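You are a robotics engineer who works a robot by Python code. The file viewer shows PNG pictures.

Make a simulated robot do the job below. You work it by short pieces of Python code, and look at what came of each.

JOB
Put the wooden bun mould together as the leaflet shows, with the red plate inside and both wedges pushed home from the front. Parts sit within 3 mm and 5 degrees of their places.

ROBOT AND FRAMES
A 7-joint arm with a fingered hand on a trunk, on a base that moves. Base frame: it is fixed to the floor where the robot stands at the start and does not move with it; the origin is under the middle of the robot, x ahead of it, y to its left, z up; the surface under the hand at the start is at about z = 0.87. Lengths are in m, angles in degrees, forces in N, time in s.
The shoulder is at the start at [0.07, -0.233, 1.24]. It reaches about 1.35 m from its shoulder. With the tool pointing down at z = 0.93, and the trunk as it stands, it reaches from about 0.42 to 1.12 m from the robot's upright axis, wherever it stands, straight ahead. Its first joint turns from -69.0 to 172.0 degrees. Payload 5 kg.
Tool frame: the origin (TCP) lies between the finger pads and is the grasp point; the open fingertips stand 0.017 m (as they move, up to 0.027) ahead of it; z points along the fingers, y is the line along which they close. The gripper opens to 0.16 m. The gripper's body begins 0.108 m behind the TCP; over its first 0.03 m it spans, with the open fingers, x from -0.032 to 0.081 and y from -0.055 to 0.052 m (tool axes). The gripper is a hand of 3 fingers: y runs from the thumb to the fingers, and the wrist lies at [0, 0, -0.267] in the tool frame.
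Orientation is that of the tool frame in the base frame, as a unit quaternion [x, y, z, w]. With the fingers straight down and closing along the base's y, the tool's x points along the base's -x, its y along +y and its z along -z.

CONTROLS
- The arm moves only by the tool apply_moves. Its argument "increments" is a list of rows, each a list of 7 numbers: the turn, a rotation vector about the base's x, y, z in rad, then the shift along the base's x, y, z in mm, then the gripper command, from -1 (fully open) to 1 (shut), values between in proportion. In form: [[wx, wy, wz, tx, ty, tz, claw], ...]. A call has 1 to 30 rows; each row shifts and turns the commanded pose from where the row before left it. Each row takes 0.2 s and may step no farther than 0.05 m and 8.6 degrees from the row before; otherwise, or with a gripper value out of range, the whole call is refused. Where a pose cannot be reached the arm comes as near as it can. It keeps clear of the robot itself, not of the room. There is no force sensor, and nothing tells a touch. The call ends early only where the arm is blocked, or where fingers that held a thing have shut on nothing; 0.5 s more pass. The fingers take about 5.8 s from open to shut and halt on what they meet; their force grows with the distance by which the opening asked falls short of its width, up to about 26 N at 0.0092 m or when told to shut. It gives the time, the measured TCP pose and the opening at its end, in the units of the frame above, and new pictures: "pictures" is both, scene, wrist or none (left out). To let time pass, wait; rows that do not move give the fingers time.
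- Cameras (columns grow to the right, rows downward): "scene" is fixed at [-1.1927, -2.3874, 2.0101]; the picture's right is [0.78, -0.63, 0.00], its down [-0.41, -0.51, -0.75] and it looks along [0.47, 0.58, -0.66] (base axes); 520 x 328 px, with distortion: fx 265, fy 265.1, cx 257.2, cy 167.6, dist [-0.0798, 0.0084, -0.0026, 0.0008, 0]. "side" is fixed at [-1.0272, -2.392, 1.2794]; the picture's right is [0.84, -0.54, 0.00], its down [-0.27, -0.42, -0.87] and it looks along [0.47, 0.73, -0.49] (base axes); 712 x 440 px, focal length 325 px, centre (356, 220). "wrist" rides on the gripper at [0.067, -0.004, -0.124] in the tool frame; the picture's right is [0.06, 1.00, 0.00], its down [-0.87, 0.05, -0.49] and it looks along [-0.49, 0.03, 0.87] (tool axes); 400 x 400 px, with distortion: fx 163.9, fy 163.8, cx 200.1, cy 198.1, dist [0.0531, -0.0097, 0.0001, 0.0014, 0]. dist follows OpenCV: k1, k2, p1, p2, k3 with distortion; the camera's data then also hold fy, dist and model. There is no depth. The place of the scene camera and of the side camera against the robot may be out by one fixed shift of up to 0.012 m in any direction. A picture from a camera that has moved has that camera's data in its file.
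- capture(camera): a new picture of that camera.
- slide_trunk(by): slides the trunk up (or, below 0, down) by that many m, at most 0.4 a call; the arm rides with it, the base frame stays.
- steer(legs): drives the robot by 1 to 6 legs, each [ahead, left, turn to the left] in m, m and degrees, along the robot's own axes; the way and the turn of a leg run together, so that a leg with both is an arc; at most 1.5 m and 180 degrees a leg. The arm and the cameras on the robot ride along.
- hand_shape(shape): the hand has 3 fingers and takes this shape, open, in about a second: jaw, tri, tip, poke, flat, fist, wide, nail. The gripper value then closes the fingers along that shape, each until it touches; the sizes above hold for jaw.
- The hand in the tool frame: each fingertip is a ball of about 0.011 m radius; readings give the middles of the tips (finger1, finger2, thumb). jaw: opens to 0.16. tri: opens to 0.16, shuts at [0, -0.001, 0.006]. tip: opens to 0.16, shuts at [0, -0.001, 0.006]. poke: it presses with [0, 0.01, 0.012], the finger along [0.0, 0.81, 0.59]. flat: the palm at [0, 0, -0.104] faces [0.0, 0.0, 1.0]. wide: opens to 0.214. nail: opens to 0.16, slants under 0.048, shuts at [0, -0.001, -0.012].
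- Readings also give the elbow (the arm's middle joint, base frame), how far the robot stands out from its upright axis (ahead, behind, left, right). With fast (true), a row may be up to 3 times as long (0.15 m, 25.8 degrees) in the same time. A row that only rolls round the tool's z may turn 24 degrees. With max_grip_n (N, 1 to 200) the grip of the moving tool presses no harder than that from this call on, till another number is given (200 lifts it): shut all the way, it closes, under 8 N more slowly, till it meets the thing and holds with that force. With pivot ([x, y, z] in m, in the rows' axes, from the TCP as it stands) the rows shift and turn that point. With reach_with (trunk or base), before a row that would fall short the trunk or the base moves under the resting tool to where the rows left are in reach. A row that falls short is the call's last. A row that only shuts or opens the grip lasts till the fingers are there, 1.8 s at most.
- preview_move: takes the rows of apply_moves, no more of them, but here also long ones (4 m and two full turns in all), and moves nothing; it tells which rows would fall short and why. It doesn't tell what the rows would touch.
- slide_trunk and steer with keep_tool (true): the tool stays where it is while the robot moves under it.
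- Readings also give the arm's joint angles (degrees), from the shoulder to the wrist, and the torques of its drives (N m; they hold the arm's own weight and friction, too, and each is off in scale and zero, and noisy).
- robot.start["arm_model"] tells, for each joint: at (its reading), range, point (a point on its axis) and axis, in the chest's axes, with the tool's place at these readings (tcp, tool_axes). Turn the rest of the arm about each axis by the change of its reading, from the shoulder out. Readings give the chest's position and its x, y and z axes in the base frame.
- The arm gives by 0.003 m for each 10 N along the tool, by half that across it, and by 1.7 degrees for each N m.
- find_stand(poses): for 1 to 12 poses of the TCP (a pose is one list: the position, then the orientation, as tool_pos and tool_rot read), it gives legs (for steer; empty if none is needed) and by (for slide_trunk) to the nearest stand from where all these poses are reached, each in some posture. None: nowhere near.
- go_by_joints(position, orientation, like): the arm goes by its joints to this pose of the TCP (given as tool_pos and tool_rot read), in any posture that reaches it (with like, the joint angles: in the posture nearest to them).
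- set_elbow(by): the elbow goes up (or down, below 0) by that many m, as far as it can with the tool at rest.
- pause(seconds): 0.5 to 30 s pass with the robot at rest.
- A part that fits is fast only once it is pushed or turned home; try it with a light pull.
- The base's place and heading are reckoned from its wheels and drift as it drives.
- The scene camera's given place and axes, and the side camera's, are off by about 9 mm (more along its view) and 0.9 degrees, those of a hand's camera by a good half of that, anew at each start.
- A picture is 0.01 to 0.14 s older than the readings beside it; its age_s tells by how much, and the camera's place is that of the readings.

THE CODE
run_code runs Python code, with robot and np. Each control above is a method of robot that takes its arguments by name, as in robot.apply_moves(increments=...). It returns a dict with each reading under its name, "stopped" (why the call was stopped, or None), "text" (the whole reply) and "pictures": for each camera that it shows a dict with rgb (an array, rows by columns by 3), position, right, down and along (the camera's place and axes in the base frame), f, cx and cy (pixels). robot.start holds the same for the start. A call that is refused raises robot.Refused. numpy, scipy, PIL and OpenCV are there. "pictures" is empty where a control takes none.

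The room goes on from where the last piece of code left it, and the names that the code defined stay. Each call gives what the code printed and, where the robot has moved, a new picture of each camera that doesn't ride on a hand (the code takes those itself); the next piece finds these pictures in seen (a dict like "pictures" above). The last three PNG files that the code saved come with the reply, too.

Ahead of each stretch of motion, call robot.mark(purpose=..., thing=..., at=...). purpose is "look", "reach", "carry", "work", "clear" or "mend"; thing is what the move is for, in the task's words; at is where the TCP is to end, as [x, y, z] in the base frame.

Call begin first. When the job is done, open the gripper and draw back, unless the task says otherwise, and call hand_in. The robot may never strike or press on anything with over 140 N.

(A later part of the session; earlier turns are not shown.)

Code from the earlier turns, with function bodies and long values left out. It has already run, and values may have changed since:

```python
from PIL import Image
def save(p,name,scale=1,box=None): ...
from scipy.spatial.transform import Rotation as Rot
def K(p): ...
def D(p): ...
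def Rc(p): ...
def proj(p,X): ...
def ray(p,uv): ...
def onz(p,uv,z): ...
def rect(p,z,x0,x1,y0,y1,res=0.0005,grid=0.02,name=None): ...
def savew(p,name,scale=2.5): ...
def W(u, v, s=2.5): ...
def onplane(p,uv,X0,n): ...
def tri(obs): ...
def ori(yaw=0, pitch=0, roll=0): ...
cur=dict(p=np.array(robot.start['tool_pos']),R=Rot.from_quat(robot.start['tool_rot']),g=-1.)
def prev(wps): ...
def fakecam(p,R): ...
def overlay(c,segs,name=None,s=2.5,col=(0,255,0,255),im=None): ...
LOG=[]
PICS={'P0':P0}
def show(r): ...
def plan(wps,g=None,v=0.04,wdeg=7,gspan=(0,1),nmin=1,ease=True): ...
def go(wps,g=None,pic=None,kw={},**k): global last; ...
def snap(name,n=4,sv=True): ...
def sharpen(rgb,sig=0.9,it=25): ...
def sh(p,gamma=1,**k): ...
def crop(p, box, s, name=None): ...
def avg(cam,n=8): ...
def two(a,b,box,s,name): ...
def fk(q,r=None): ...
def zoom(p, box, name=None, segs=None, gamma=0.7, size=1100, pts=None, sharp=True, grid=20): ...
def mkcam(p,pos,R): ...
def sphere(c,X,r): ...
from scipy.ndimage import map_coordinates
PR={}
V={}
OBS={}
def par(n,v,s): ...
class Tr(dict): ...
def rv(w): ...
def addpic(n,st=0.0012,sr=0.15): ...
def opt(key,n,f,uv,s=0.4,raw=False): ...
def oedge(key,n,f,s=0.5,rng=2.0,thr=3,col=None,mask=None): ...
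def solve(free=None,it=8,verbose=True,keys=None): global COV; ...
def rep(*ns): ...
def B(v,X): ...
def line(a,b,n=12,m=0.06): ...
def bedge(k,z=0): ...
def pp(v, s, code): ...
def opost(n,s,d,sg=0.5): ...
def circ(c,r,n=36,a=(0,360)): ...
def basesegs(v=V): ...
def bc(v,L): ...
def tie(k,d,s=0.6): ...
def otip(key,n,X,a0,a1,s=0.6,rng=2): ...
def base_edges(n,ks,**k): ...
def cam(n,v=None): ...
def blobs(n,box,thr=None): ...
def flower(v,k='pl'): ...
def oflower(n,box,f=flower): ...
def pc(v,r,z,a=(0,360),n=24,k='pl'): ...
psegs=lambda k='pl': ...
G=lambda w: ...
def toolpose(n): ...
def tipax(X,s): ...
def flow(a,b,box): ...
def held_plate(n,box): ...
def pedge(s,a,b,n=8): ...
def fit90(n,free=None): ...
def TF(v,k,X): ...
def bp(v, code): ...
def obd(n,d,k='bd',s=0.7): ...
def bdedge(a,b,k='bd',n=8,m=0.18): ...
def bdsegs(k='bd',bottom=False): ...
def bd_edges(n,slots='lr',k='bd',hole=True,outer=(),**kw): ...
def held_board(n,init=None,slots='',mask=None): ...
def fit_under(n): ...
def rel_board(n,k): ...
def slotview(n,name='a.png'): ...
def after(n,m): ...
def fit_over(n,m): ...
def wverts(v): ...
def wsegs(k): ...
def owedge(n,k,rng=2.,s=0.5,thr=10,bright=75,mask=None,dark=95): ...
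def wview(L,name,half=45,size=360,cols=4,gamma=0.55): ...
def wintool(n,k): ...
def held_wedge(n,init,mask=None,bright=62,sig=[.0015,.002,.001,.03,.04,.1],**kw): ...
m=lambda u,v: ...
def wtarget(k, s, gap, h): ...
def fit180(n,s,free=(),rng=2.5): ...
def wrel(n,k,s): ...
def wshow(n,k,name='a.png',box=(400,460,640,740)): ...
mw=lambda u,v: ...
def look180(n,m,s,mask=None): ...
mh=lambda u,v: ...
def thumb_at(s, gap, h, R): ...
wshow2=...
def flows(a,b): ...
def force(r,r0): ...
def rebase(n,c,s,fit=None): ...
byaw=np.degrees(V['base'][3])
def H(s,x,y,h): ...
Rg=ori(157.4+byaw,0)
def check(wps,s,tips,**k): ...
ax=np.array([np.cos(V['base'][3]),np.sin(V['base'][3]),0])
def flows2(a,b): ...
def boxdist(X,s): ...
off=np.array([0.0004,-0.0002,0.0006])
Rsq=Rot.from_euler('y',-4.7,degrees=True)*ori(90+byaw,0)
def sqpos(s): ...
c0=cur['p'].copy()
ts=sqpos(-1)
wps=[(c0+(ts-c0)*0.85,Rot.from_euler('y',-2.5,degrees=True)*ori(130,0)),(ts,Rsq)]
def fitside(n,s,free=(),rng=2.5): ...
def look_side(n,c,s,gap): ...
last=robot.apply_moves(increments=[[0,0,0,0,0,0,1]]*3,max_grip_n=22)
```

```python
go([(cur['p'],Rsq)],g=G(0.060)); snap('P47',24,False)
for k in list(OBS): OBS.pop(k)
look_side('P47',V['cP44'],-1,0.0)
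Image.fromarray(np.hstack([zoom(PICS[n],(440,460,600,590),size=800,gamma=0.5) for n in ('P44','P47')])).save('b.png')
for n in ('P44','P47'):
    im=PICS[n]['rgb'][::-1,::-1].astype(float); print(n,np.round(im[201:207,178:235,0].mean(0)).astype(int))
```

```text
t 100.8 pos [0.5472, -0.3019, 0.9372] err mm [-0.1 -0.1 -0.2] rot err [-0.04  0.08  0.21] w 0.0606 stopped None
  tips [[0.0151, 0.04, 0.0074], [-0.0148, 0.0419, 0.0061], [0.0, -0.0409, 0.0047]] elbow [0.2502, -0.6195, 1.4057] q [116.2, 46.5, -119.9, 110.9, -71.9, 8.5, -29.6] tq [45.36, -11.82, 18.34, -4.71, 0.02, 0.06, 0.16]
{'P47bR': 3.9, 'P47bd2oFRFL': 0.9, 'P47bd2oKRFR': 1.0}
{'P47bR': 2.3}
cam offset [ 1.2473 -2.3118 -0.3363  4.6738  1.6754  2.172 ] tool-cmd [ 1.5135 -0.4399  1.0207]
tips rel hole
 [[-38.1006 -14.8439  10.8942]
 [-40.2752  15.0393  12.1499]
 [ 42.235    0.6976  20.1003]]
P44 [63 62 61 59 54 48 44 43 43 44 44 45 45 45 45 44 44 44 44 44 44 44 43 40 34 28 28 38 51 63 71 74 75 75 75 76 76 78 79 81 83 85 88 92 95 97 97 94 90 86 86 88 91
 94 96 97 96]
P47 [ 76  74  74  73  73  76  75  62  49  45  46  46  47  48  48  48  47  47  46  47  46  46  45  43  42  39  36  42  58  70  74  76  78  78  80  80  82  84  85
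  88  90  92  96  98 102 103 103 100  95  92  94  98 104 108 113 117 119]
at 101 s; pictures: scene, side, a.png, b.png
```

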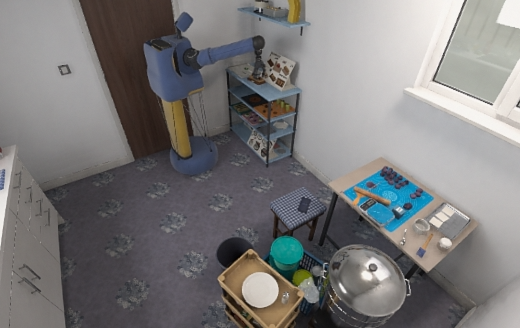

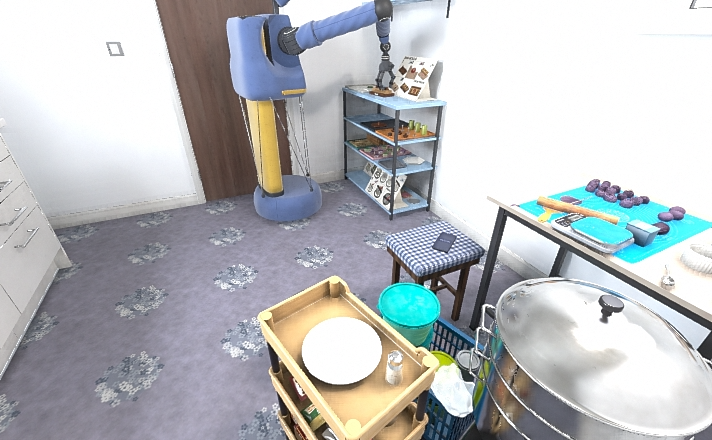

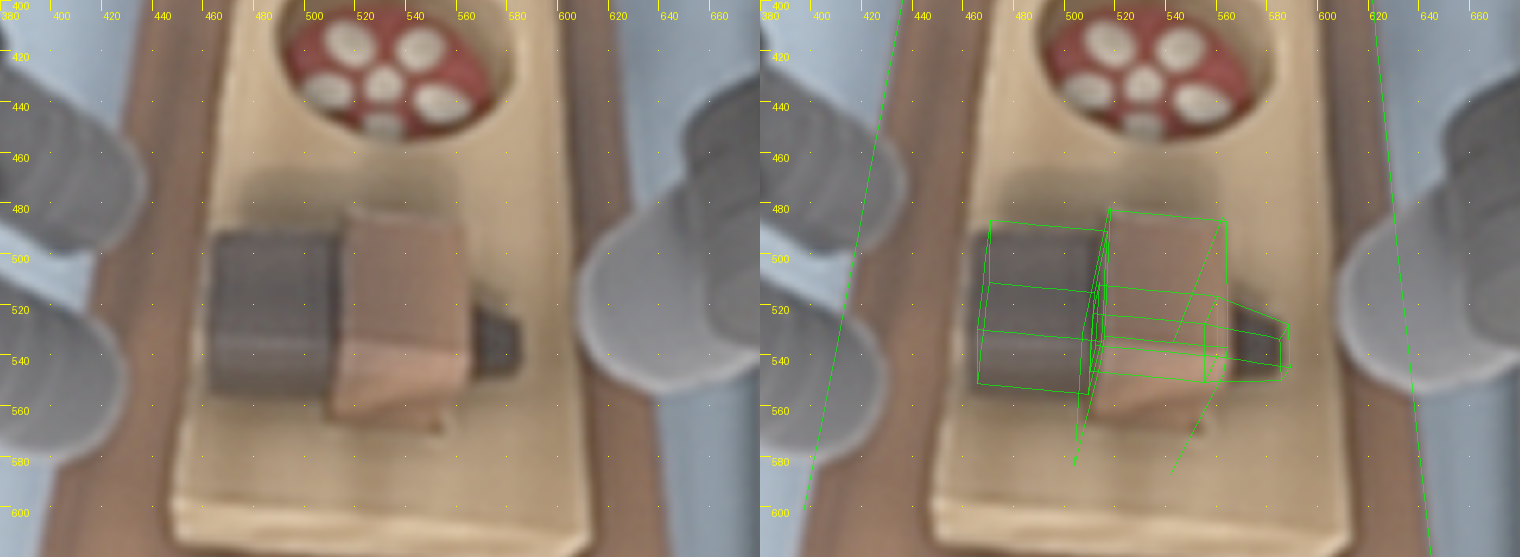

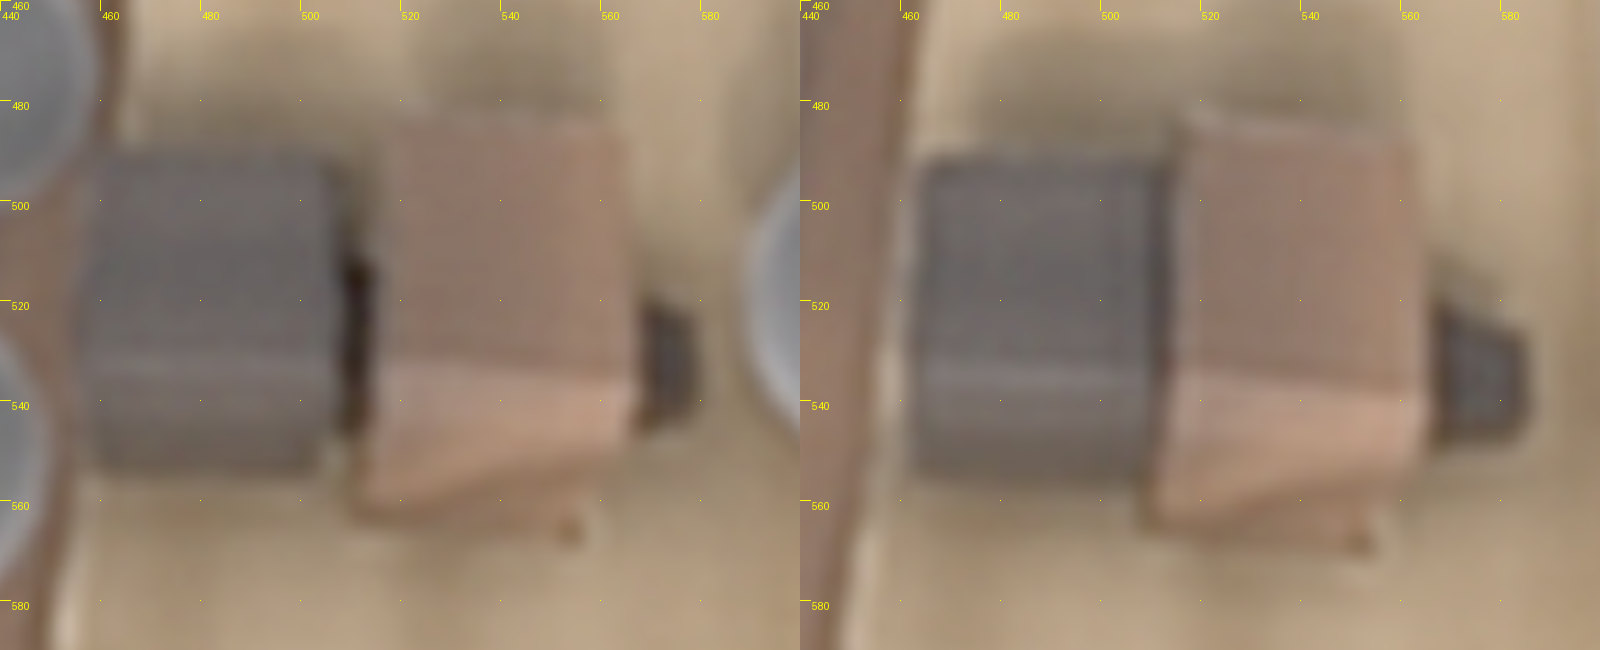

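```python
p,R=toolpose('P47'); off=p-cur['p']
Rsq2=Rot.from_euler('y',-5.0,degrees=True)*ori(90+byaw-15.8,0)
def sqpos2(s): return H(s,0.0005,0,0.0158)-Rsq2.apply([0.0075,-0.0003,0.0053])-off
go([(sqpos2(-1),Rsq2)],g=G(0.044),v=0.004,wdeg=5); snap('P48',12,False); look_side('P48',V['cP47'],-1,0.0)
```

```text
t 102.1 pos [0.5489, -0.2942, 0.938] err mm [1.1 0.8 0.9] rot err [-0.23 -0.12 -0.26] w 0.0436 stopped None
  tips [[0.0153, 0.0311, 0.006], [-0.0156, 0.032, 0.0058], [0.0004, -0.0322, 0.0043]] elbow [0.2556, -0.6138, 1.4034] q [115.6, 46.0, -118.9, 111.2, -72.5, 7.7, -12.5] tq [45.23, -11.35, 17.84, -4.45, -0.08, 0.05, 0.2]
{'P48bR': 1.7, 'P48bL': 0.9, 'P48bd2oFRFL': 2.0, 'P48bd2oKRFR': 5.0}
{'P48bR': 2.1, 'P48bL': 2.2, 'P48bd2oFRFL': 2.1, 'P48bd2oKRFR': 2.1}
cam offset [ 1.3997  2.1123 -1.0798  0.1112  2.5434  2.9061] tool-cmd [1.793  4.035  1.1352]
tips rel hole
 [[-31.2886   5.5558  12.4328]
 [-23.7052  35.5177  13.0932]
 [ 33.2752   2.529   19.7917]]
at 102 s; pictures: scene, side, a.png
```

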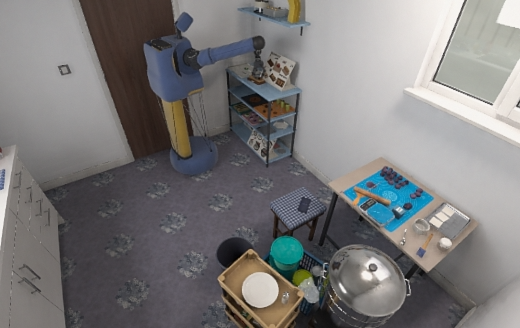

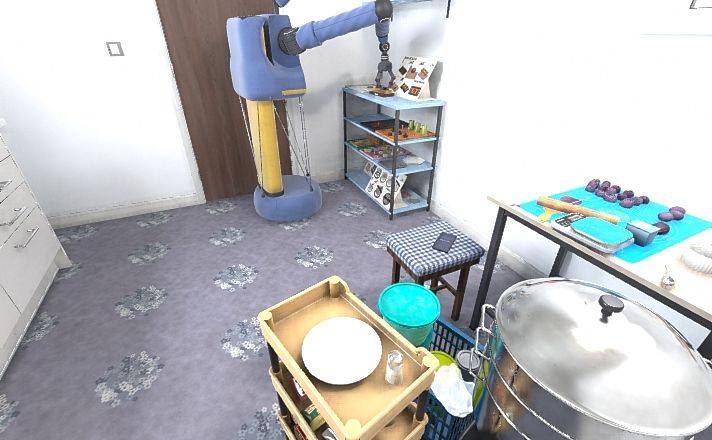

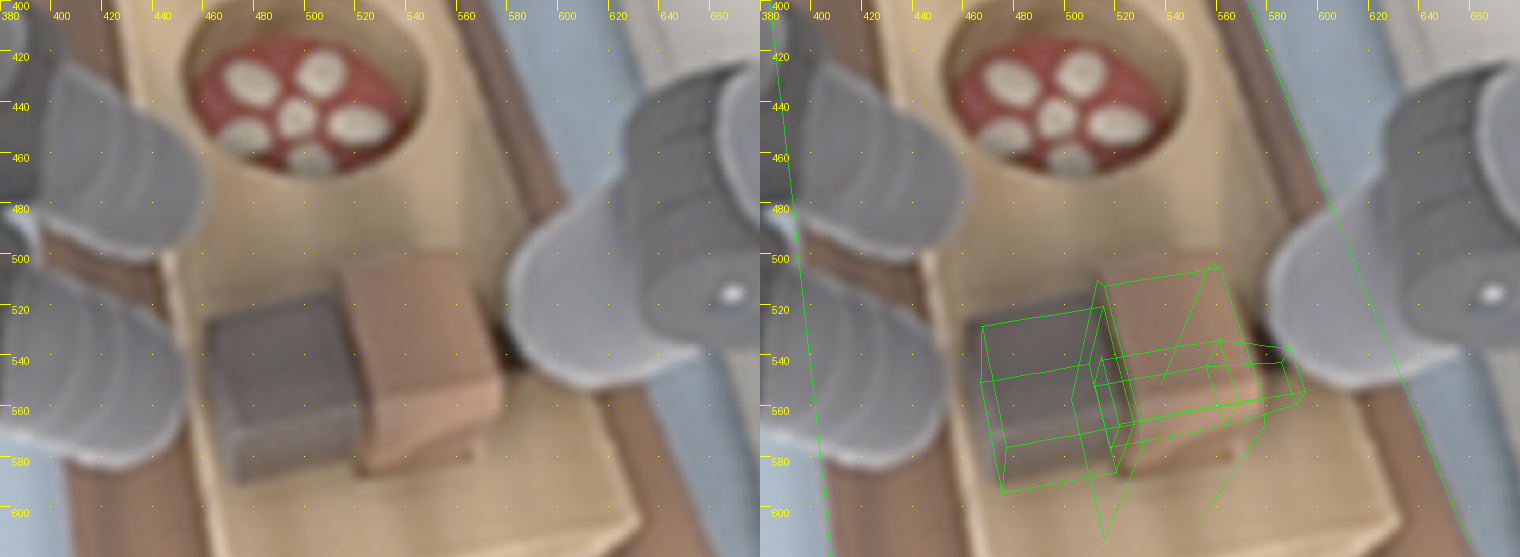

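```python
last=robot.apply_moves(increments=[[0,0,0,0,0,0,1]]*3,max_grip_n=18); cur['g']=1.; show(last)
snap('P49',12,False)
Image.fromarray(np.hstack([zoom(PICS[n],(420,440,620,610),size=800,gamma=0.5) for n in ('P48','P49')])).save('b.png')
```

```text
t 107.6 pos [0.5476, -0.2946, 0.9383] err mm [-0.2  0.4  1.2] rot err [-0.3  -0.03 -0.27] w 0.0192 stopped None
  tips [[0.0145, 0.0272, 0.0061], [-0.0152, -0.0015, 0.0006], [0.0003, -0.0216, 0.0042]] elbow [0.256, -0.6113, 1.4036] q [115.6, 46.0, -118.9, 111.1, -72.5, 7.9, -12.6] tq [45.0, -11.45, 18.5, -3.3, 0.08, 0.61, 0.1]
at 108 s; pictures: scene, side, b.png
```

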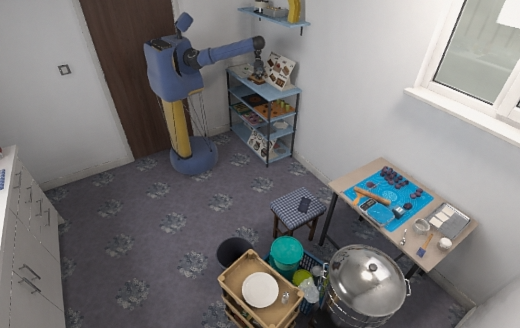

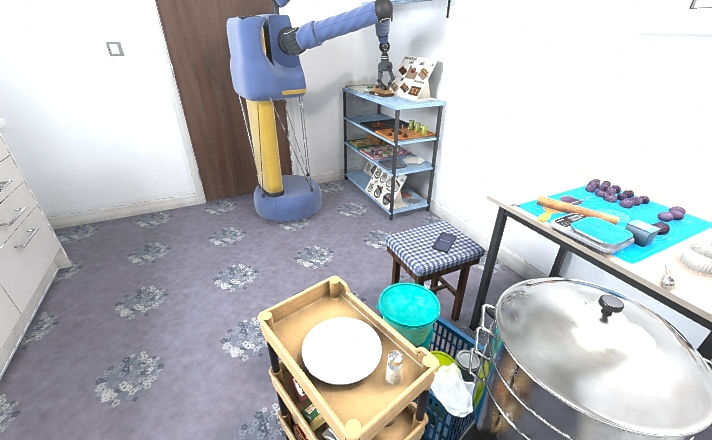

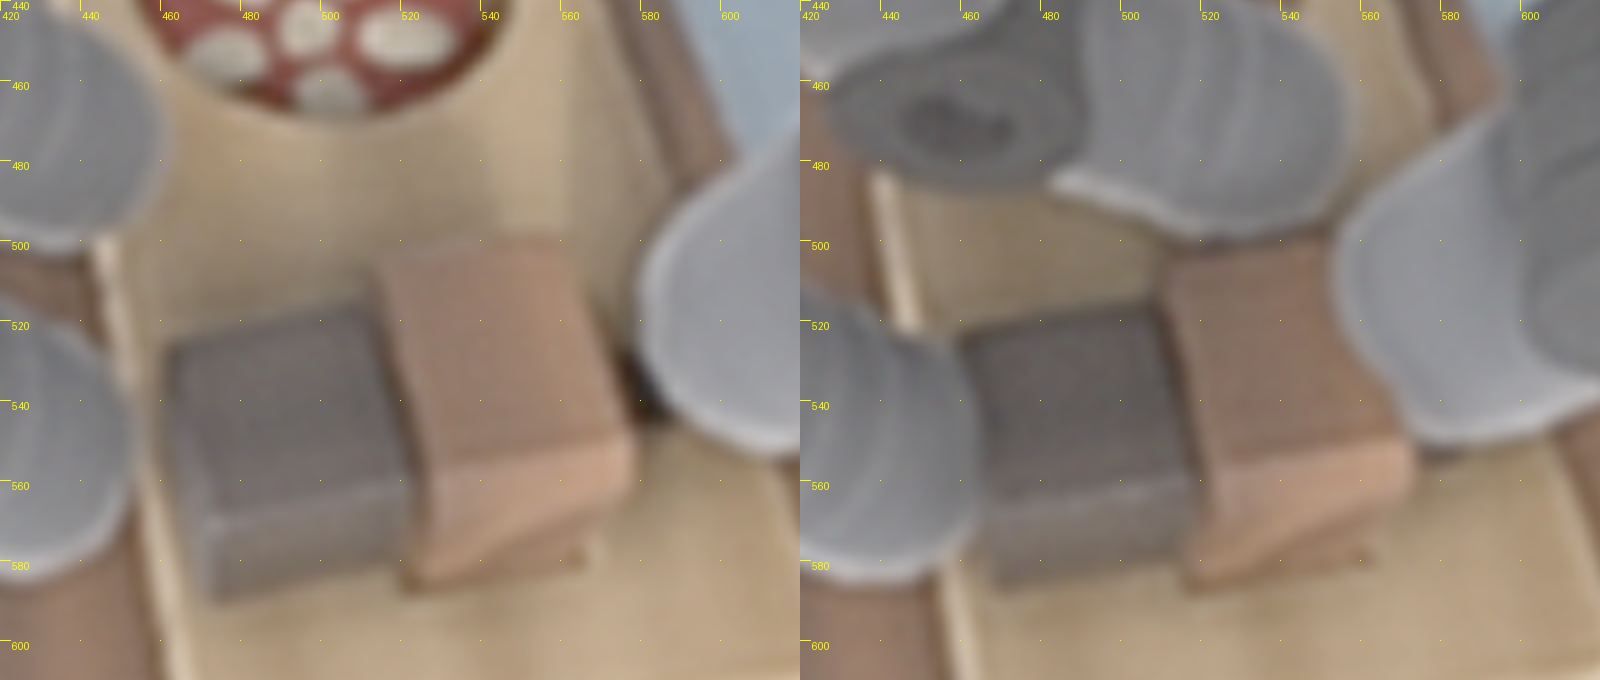

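```python
go([(cur['p'],Rsq2)],g=G(0.060)); snap('P50',16,False)
th=np.array([0,last['fingertips'][2][1],0.005])
Rt3=Rot.from_euler('y',2.0,degrees=True)*ori(90+byaw-15.8,0)
t3=H(-1,0.0402,0,0.0125)-Rt3.apply(th)-off
go([(t3,Rt3)],v=0.003,wdeg=3); snap('P51',16,False)
Image.fromarray(np.hstack([zoom(PICS[n],(420,440,640,630),size=800,gamma=0.5) for n in ('P50','P51')])).save('b.png')
```

```text
t 111.2 pos [0.5472, -0.2944, 0.9385] err mm [-0.6  0.6  1.4] rot err [-0.31 -0.03 -0.1 ] w 0.0602 stopped None
  tips [[0.0152, 0.0414, 0.0058], [-0.0146, 0.0399, 0.0058], [-0.0004, -0.0422, 0.0032]] elbow [0.255, -0.6158, 1.4045] q [115.6, 46.0, -118.9, 111.2, -72.5, 7.8, -12.6] tq [45.4, -11.2, 18.37, -5.09, -0.02, 0.11, 0.19]
t 112.2 pos [0.5442, -0.2909, 0.9363] err mm [-1.5 -0.1  1.5] rot err [-0.17 -0.1  -0.32] w 0.0604 stopped None
  tips [[0.0152, 0.0414, 0.0058], [-0.0146, 0.0399, 0.0058], [-0.0004, -0.0422, 0.0032]] elbow [0.2735, -0.596, 1.4035] q [114.5, 43.3, -118.9, 106.3, -75.3, 15.0, -15.2] tq [47.85, -9.97, 17.81, -5.58, -0.14, 0.18, 0.19]
at 112 s; pictures: scene, side, b.png
```

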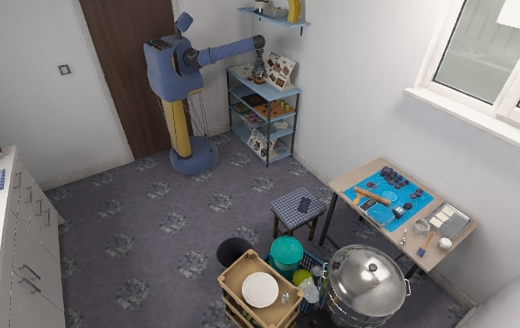

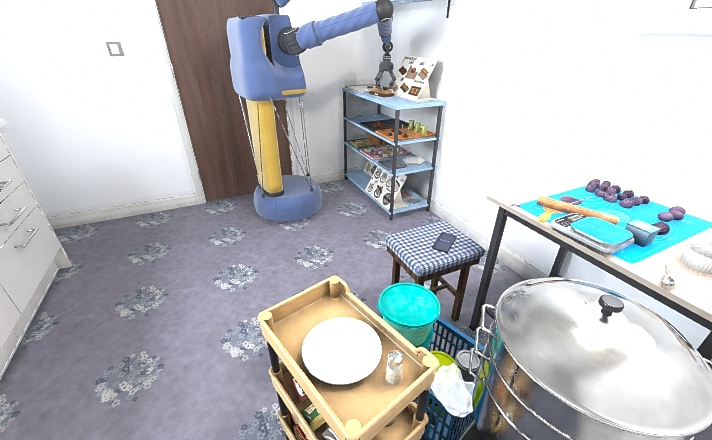

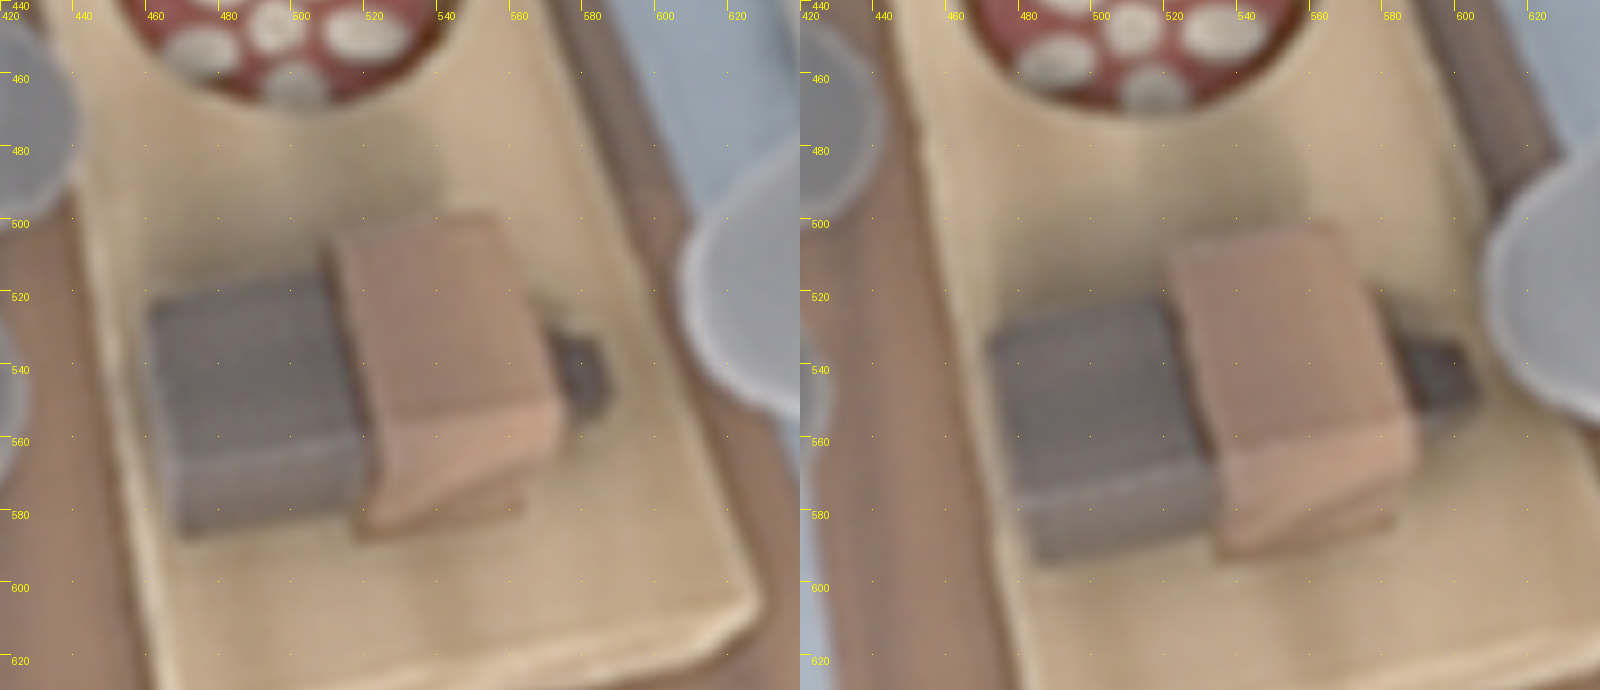

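```python
OBS.clear(); addpic('P51',0.002,0.1); PR['cP51']=(V['cP47'].copy(),np.array([.003,.003,.0007,.002,.002,.004])); V['cP51']=V['cP47'].copy()
opost('P51',-1,dict(FLt=(520.4,510.1),KLt=(567.1,502.2),FRt=(533.9,562.9),KRt=(586.4,554.7))); solve(['cP51'])
p,R=toolpose('P51'); q=((R.apply(th)+p-H(-1,0,0,0))@rv([0,0,V['base'][3]]))*1000; print(q,(p-cur['p'])*1000)
tp_=((onz(cam('P51'),[W(602.6,533),W(607,545.9)],H(-1,0,0,0.0047)[2])-H(-1,0,0,0))@rv([0,0,V['base'][3]]))*1000; print(tp_)
dist=q[0]-tp_[:,0].mean()-np.sqrt(max(11.0**2-(q[2]-0.5-4.7)**2,25)); print(dist)
go([(cur['p']-ax*(min(dist,6)+1.8)/1000+[0,-q[1]/1000*0.8,-0.0005],Rt3)],v=0.0015); snap('P52',16,False)
print('force',force(last,LOG[-2][1]))
Image.fromarray(np.hstack([zoom(PICS[n],(440,460,660,650),size=800,gamma=0.5) for n in ('P51','P52')])).save('b.png')
print('head',flow('P51','P52',(476,555,520,600)),'post',flow('P51','P52',(540,550,595,600)),'plate',flow('P51','P52',(480,420,550,470)),'leaflet',flow('P51','P52',(760,560,900,700)))
```

```text
{}
[41.2413  1.0199 12.2182] [2.555  0.6359 0.838 ]
[[28.6147  2.8456  4.7   ]
 [28.444  -2.2098  4.7   ]]
4.241768733671925
t 113.4 pos [0.5391, -0.2913, 0.9355] err mm [-0.6  0.5  1.2] rot err [-0.26 -0.17 -0.16] w 0.0604 stopped None
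  tips [[0.0152, 0.0414, 0.0058], [-0.0146, 0.0399, 0.0058], [-0.0004, -0.0422, 0.0032]] elbow [0.2694, -0.5987, 1.4031] q [114.6, 43.8, -118.8, 107.3, -75.3, 14.7, -14.8] tq [46.86, -9.89, 18.44, -4.96, -0.05, 0.2, 0.21]
force [-0.015   0.2863 -0.2301]
head (array([-6.93, -4.02]), 0.608) post (array([17.86, -7.24]), 0.985) plate None leaflet (array([-5.76,  2.43]), 0.885)
at 113 s; pictures: scene, side, b.png
```

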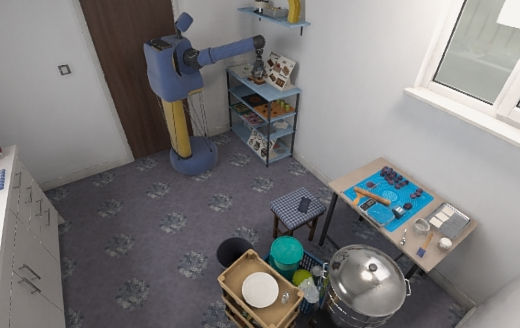

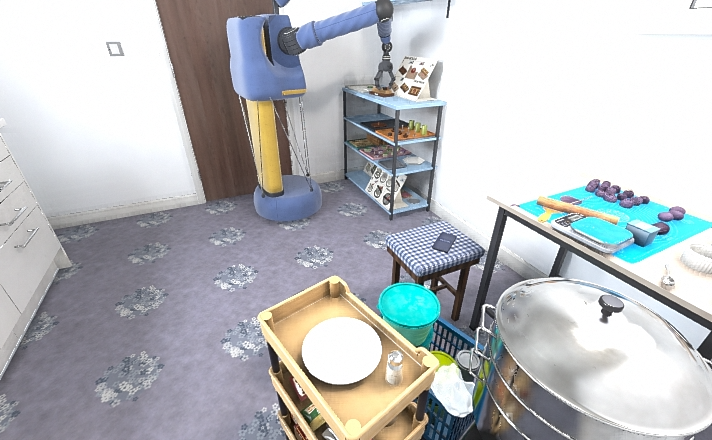

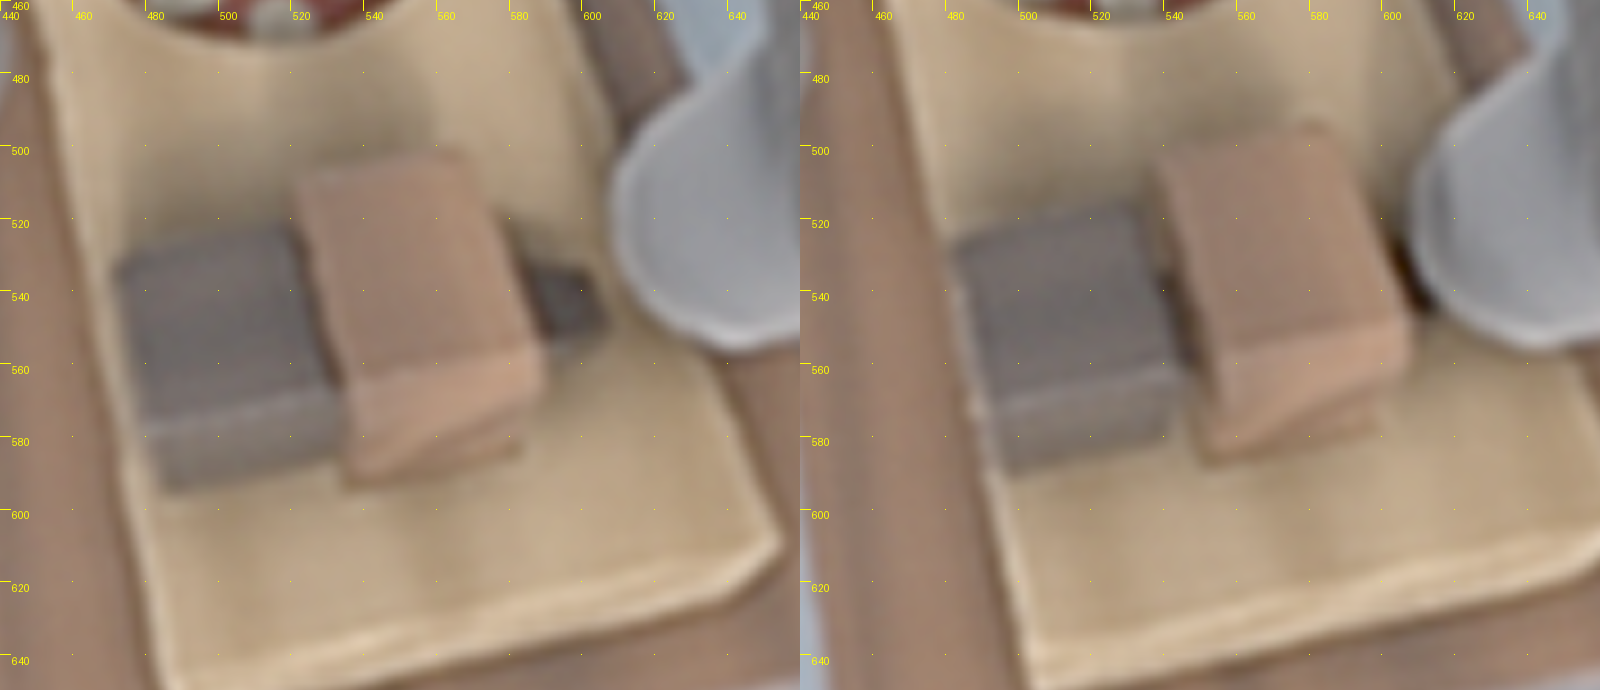

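```python
f1=np.array([0.015,0.041,0.006]); off=p-LOG[-2][0]['p']; print(off*1000)
Rt4=Rot.from_euler('y',0.0,degrees=True)*ori(90+byaw-15.8,0)
a=H(-1,-0.0335,0,0.0122)-Rt4.apply(f1)-off; b=H(-1,-0.0262,0,0.0122)-Rt4.apply(f1)-off
robot.mark(purpose='work',thing='first wedge',at=[float(x) for x in b])
go([(a,Rt4),(b,Rt4)],v=0.0035); snap('P53',16,False)
th=f1; print('force',force(last,LOG[-2][1]))
zoom(PICS['P53'],(380,470,600,660),'b.png',size=1000,gamma=0.5)
```

```text
[2.555  0.6359 0.838 ]
t 115.7 pos [0.5617, -0.2995, 0.9356] err mm [-0.7  0.2  1.3] rot err [ 0.09  0.07 -0.32] w 0.0609 stopped None
  tips [[0.0148, 0.0428, 0.0065], [-0.0146, 0.0399, 0.0058], [-0.0004, -0.0422, 0.0032]] elbow [0.2694, -0.5987, 1.4031] q [114.7, 43.8, -119.5, 105.3, -73.9, 13.5, -16.5] tq [47.65, -11.22, 18.44, -5.1, 0.24, -0.19, 0.21]
force [ 1.4919  0.0531 -0.476 ]
at 116 s; pictures: scene, side, b.png
```

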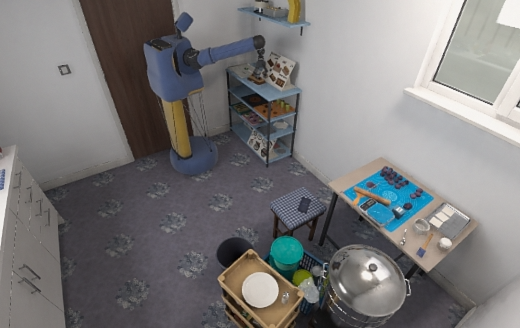

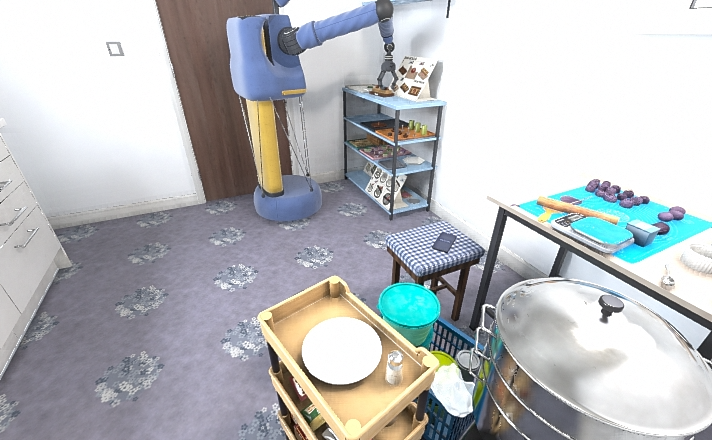

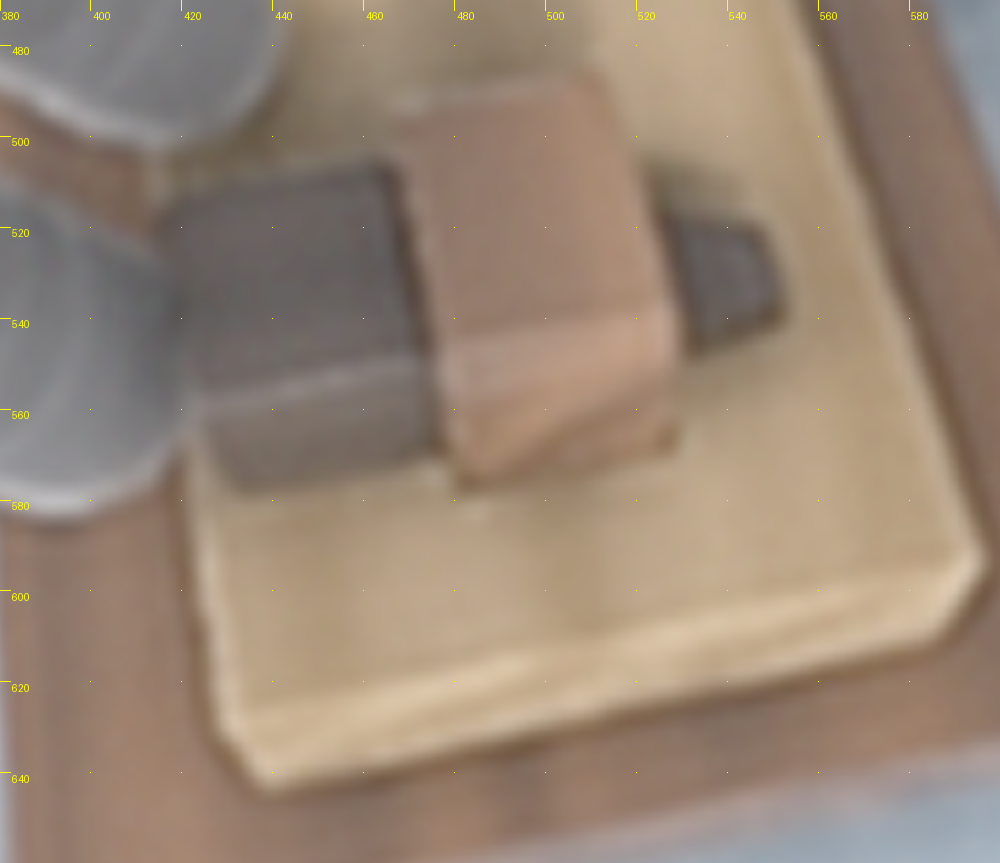

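```python
go([(cur['p']+0.0008*ax,Rt4)],v=0.002); snap('P54',16,False)
print('force',force(last,LOG[-3][1]))
print('tip',flow('P53','P54',(532,510,562,552)),'post',flow('P53','P54',(478,530,532,585)),'board',flow('P53','P54',(415,600,500,655)))
Image.fromarray(np.hstack([zoom(PICS[n],(400,470,570,600),size=800,gamma=0.5) for n in ('P53','P54')])).save('b.png')
```

```text
t 116.2 pos [0.5622, -0.2992, 0.936] err mm [-1.   0.5  1.7] rot err [ 0.16 -0.02 -0.16] w 0.0605 stopped None
  tips [[0.015, 0.0424, 0.0066], [-0.0146, 0.0399, 0.0058], [-0.0004, -0.0422, 0.0032]] elbow [0.2697, -0.5997, 1.4039] q [114.7, 43.7, -119.5, 105.2, -73.9, 13.5, -16.6] tq [48.2, -10.83, 18.45, -5.69, 0.45, -0.29, 0.19]
force [ 2.1992  0.255  -0.3067]
tip (array([-1.37,  1.  ]), 0.996) post (array([-1.18,  1.41]), 0.993) board (array([-1.49,  1.09]), 0.997)
at 116 s; pictures: scene, side, b.png
```

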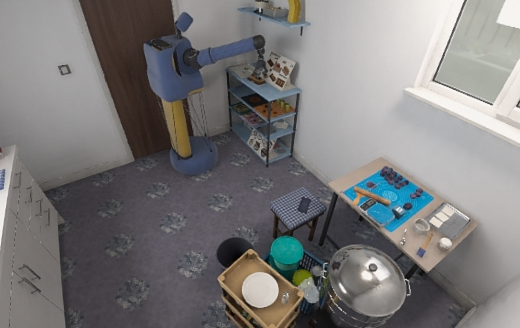

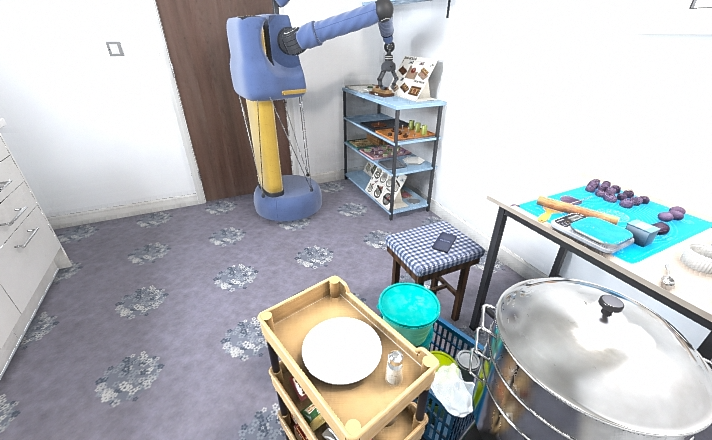

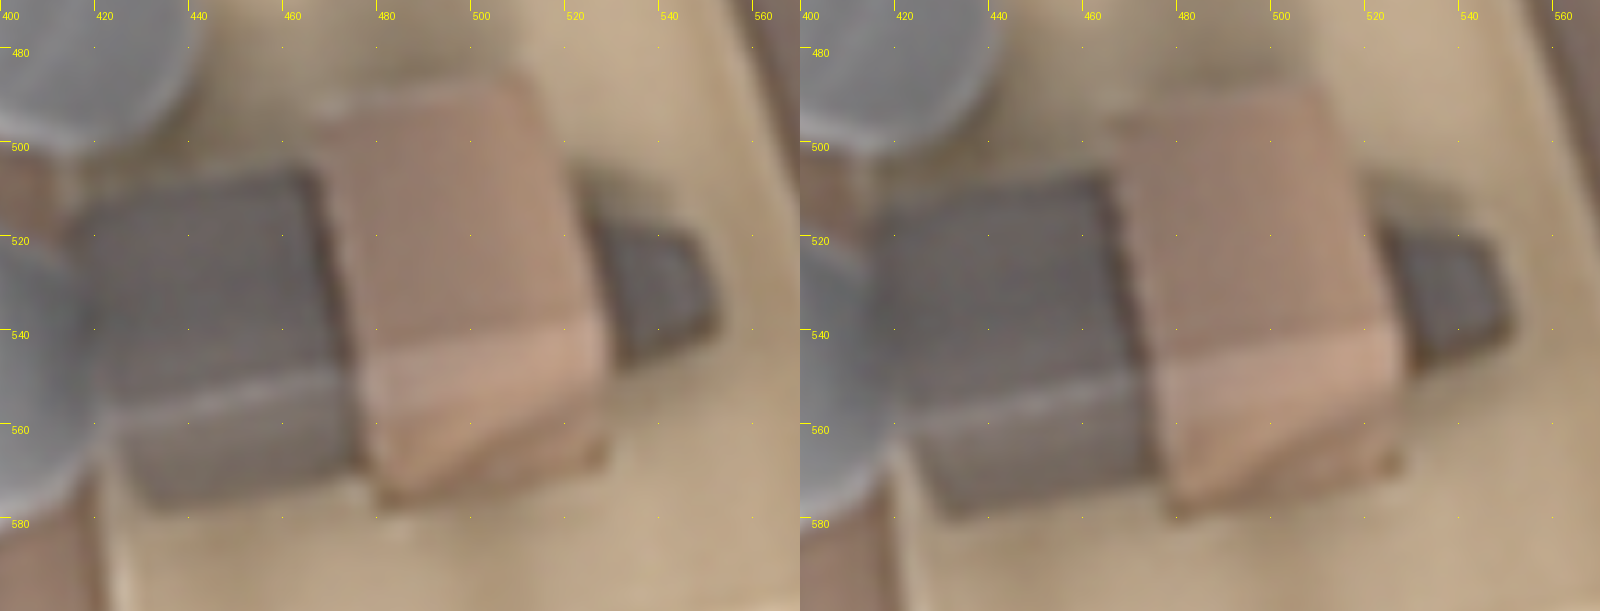

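```python
hc=TF(V,'w2',[-0.0085,0,0]); yaw2=np.degrees(V['w2'][3]); Rw=ori(yaw2,0); tw=np.array([hc[0]-0.008,hc[1],0.928]); print(tw,yaw2)
c0=cur['p'].copy()
w1_=[(c0+[-0.0045,0,0.001],Rt4),(c0+[-0.006,0,0.026],Rt4)]
w2_=[([0.558,-0.24,0.968],ori(80,0)),([0.575,-0.11,0.966],ori(90,0)),([0.66,-0.035,0.945],ori(100,0)),(tw,Rw)]
r=prev(w1_+w2_+[(tw+[0.01,0,-0.033],Rot.from_euler('y',-12,degrees=True)*Rw)])
if 'every row' in r['text']:
    robot.mark(purpose='clear',thing='first wedge',at=[float(x) for x in w1_[1][0]])
    go(w1_,v=0.006); snap('P55',12,False)
    robot.mark(purpose='reach',thing='second wedge',at=[float(hc[0]),float(hc[1]),0.899])
    go(w2_,g=G(0.024),v=0.027); snap('P56',24); addpic('P56',0.002)
    wview([('P56','w2')],'a.png',half=130,size=1000,cols=1)
    zoom(PICS['P55'],(400,480,620,680),'b.png',size=800,gamma=0.5)
```

```text
[ 0.73   -0.0178  0.928 ] 104.70373611296999
every row is in reach
fingertips at the last pose, as now bent (base frame): [[0.705, -0.043, 0.882], [0.699, -0.013, 0.882], [0.78, -0.007, 0.901]]
t 117.9 pos [0.5571, -0.3005, 0.9617] err mm [-0.1 -0.8  1.4] rot err [-0.02 -0.16 -0.23] w 0.0596 stopped None
  tips [[0.0152, 0.0394, 0.0067], [-0.0146, 0.0399, 0.0058], [-0.0004, -0.0422, 0.0032]] elbow [0.2586, -0.594, 1.4384] q [119.3, 43.0, -123.1, 106.3, -72.3, 16.4, -15.6] tq [46.98, -11.86, 17.71, -6.04, -0.19, 0.14, 0.17]
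t 121.7 pos [0.7294, -0.0186, 0.9302] err mm [-0.6 -0.8  2.2] rot err [-0.07 -0.09 -0.16] w 0.0255 stopped None
  tips [[0.015, 0.0231, 0.007], [-0.0155, 0.0223, 0.0061], [0.0002, -0.0238, 0.005]] elbow [0.4063, -0.2902, 1.4133] q [110.0, 9.2, -123.2, 72.2, -67.2, 27.2, -41.8] tq [61.34, 1.97, 14.78, -9.78, -0.05, 0.15, 0.18]
at 122 s; pictures: scene, side, P56.png, a.png, b.png
```

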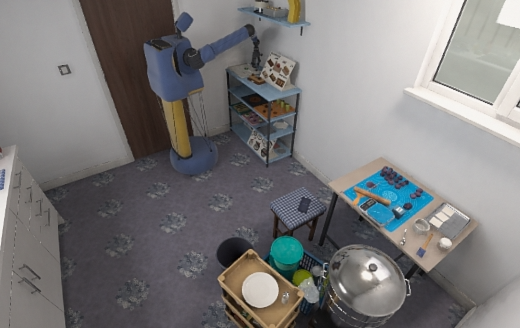

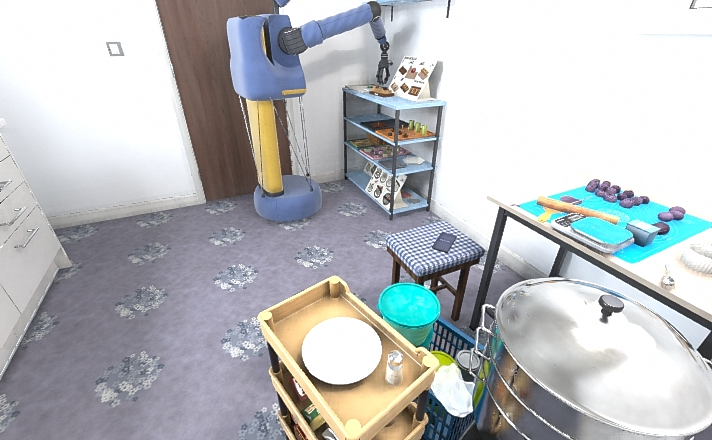

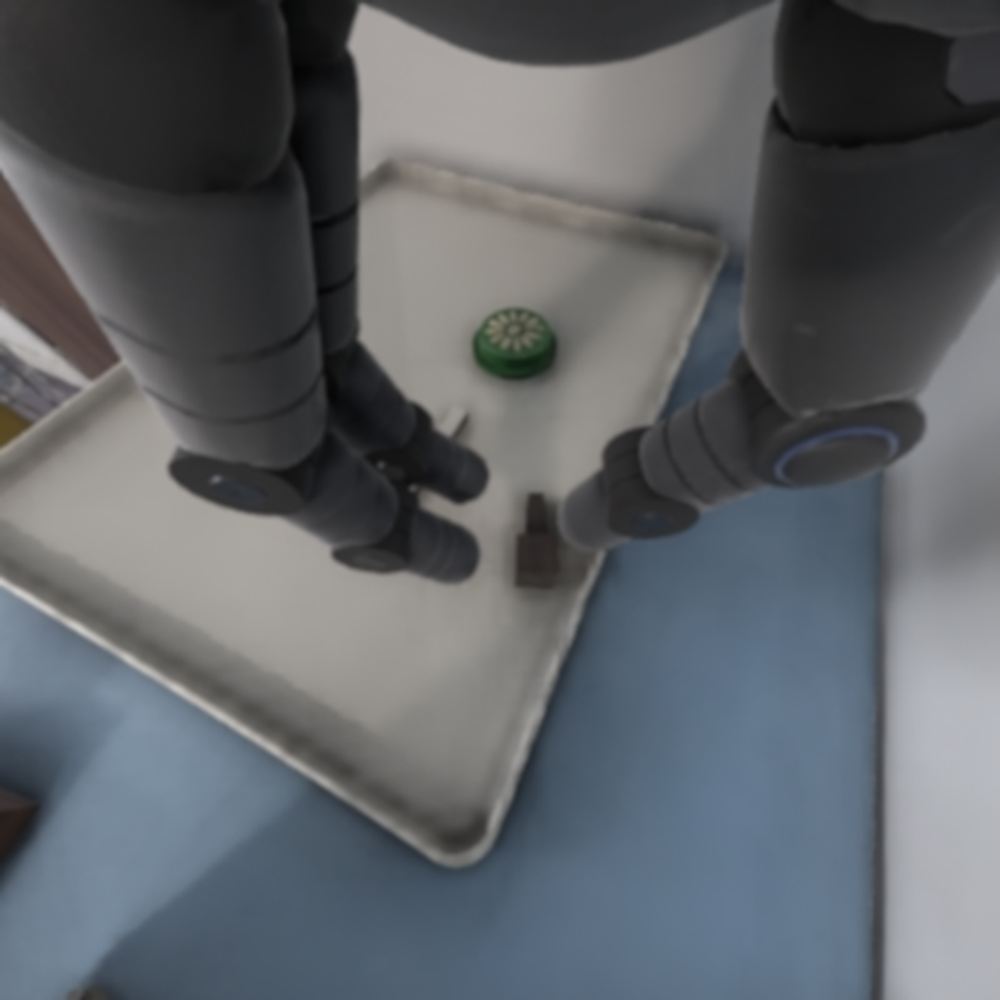

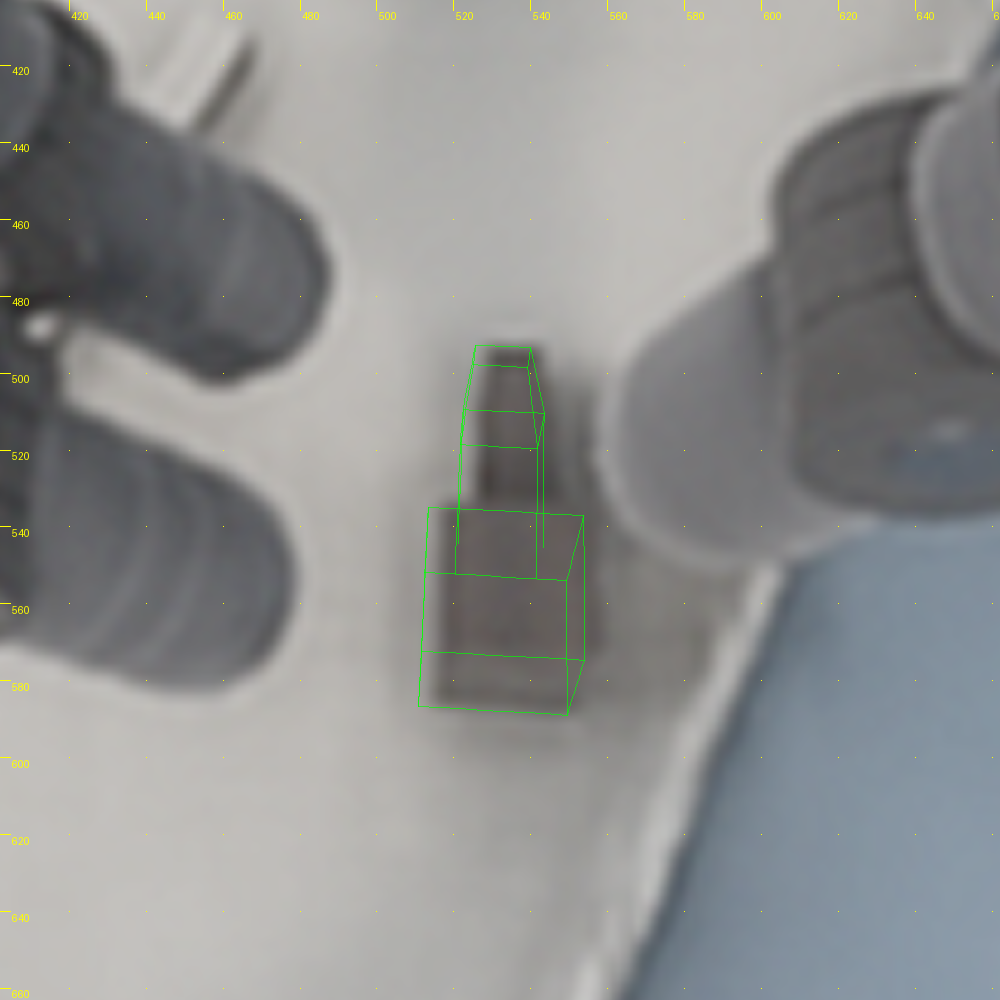

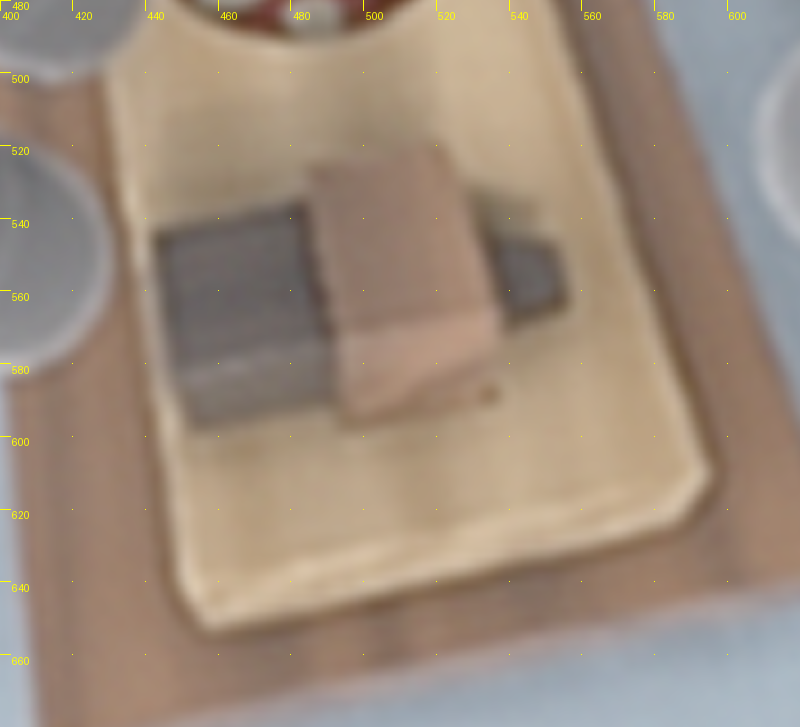

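```python
OBS.clear()
addpic('P56',0.0008,0.1); par('w2',V['w2'],[.004,.004,.0003,.05])
m56=lambda u,v:(u<535)|(v>584)|(v<497)
for i in range(4): owedge('P56','w2',bright=70,rng=2.5,mask=m56); solve(['w2'],verbose=False)
rep('w2'); print(np.degrees(V['w2'][3])); p,R,hc=wintool('P56','w2')
# rim: outer top edge as a line seen in P56 and P4
def rimpts(n,uvs):
    out=[]
    im=PICS[n]['rgb'].astype(float); g=im[...,2]-im[...,0]
    for (u,v,du,dv) in uvs:
        o=np.arange(-8,8,0.2); uu,vv=W(u+du*o,v+dv*o); f=map_coordinates(g,[vv,uu],order=1); i=np.abs(f-(f[:8].mean()+f[-8:].mean())/2).argmin(); out.append((uu[i],vv[i]))
    return out
a=rimpts('P56',[(689,350,1,0),(578,630,1,0),(548,700,1,0),(518,780,1,0)]); b=rimpts('P4',[(320,351,0,1),(400,365,0,1),(520,383,0,1),(570,391,0,1)])
for z in (0.884,0.887,0.890,0.893):
    A=onz(cam('P56'),a,z); B_=onz(cam('P4'),b,z); print(z,np.polyfit(A[:,1],A[:,0],1),np.polyfit(B_[:,1],B_[:,0],1))
rect(sh(cam('P56'),0.6,it=15),0.888,0.70,0.79,-0.08,0.04,0.0001,grid=0.01,name='a.png')
zoom(cam('P15'),(385,215,525,310),'b.png',[[np.array([0.481,-0.0785,z]),np.array([0.52,-0.084,z])] for z in (0.872,0.888)],size=980)
wview([('P56','w2')],'c.png',half=70,size=800,cols=1)
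```

```text
w2 [ 737.2   -9.1  875.6 1820.3] +- [0.1 0.2 0.3 7.8]
104.29692234769804
head bottom centre in tool [ 2.3062 -7.8406 53.0744] axis [-1.     -0.0042 -0.0028] tool-cmd [0.9225 1.194  0.6172] [-0.1401 -0.0967 -0.1647]
0.884 [0.1421 0.7676] [0.141  0.7687]
0.887 [0.1421 0.7674] [0.141  0.7655]
0.89 [0.1421 0.7672] [0.141  0.7623]
0.893 [0.1421 0.767 ] [0.141 0.759]
at 122 s; pictures: a.png, b.png, c.png
```

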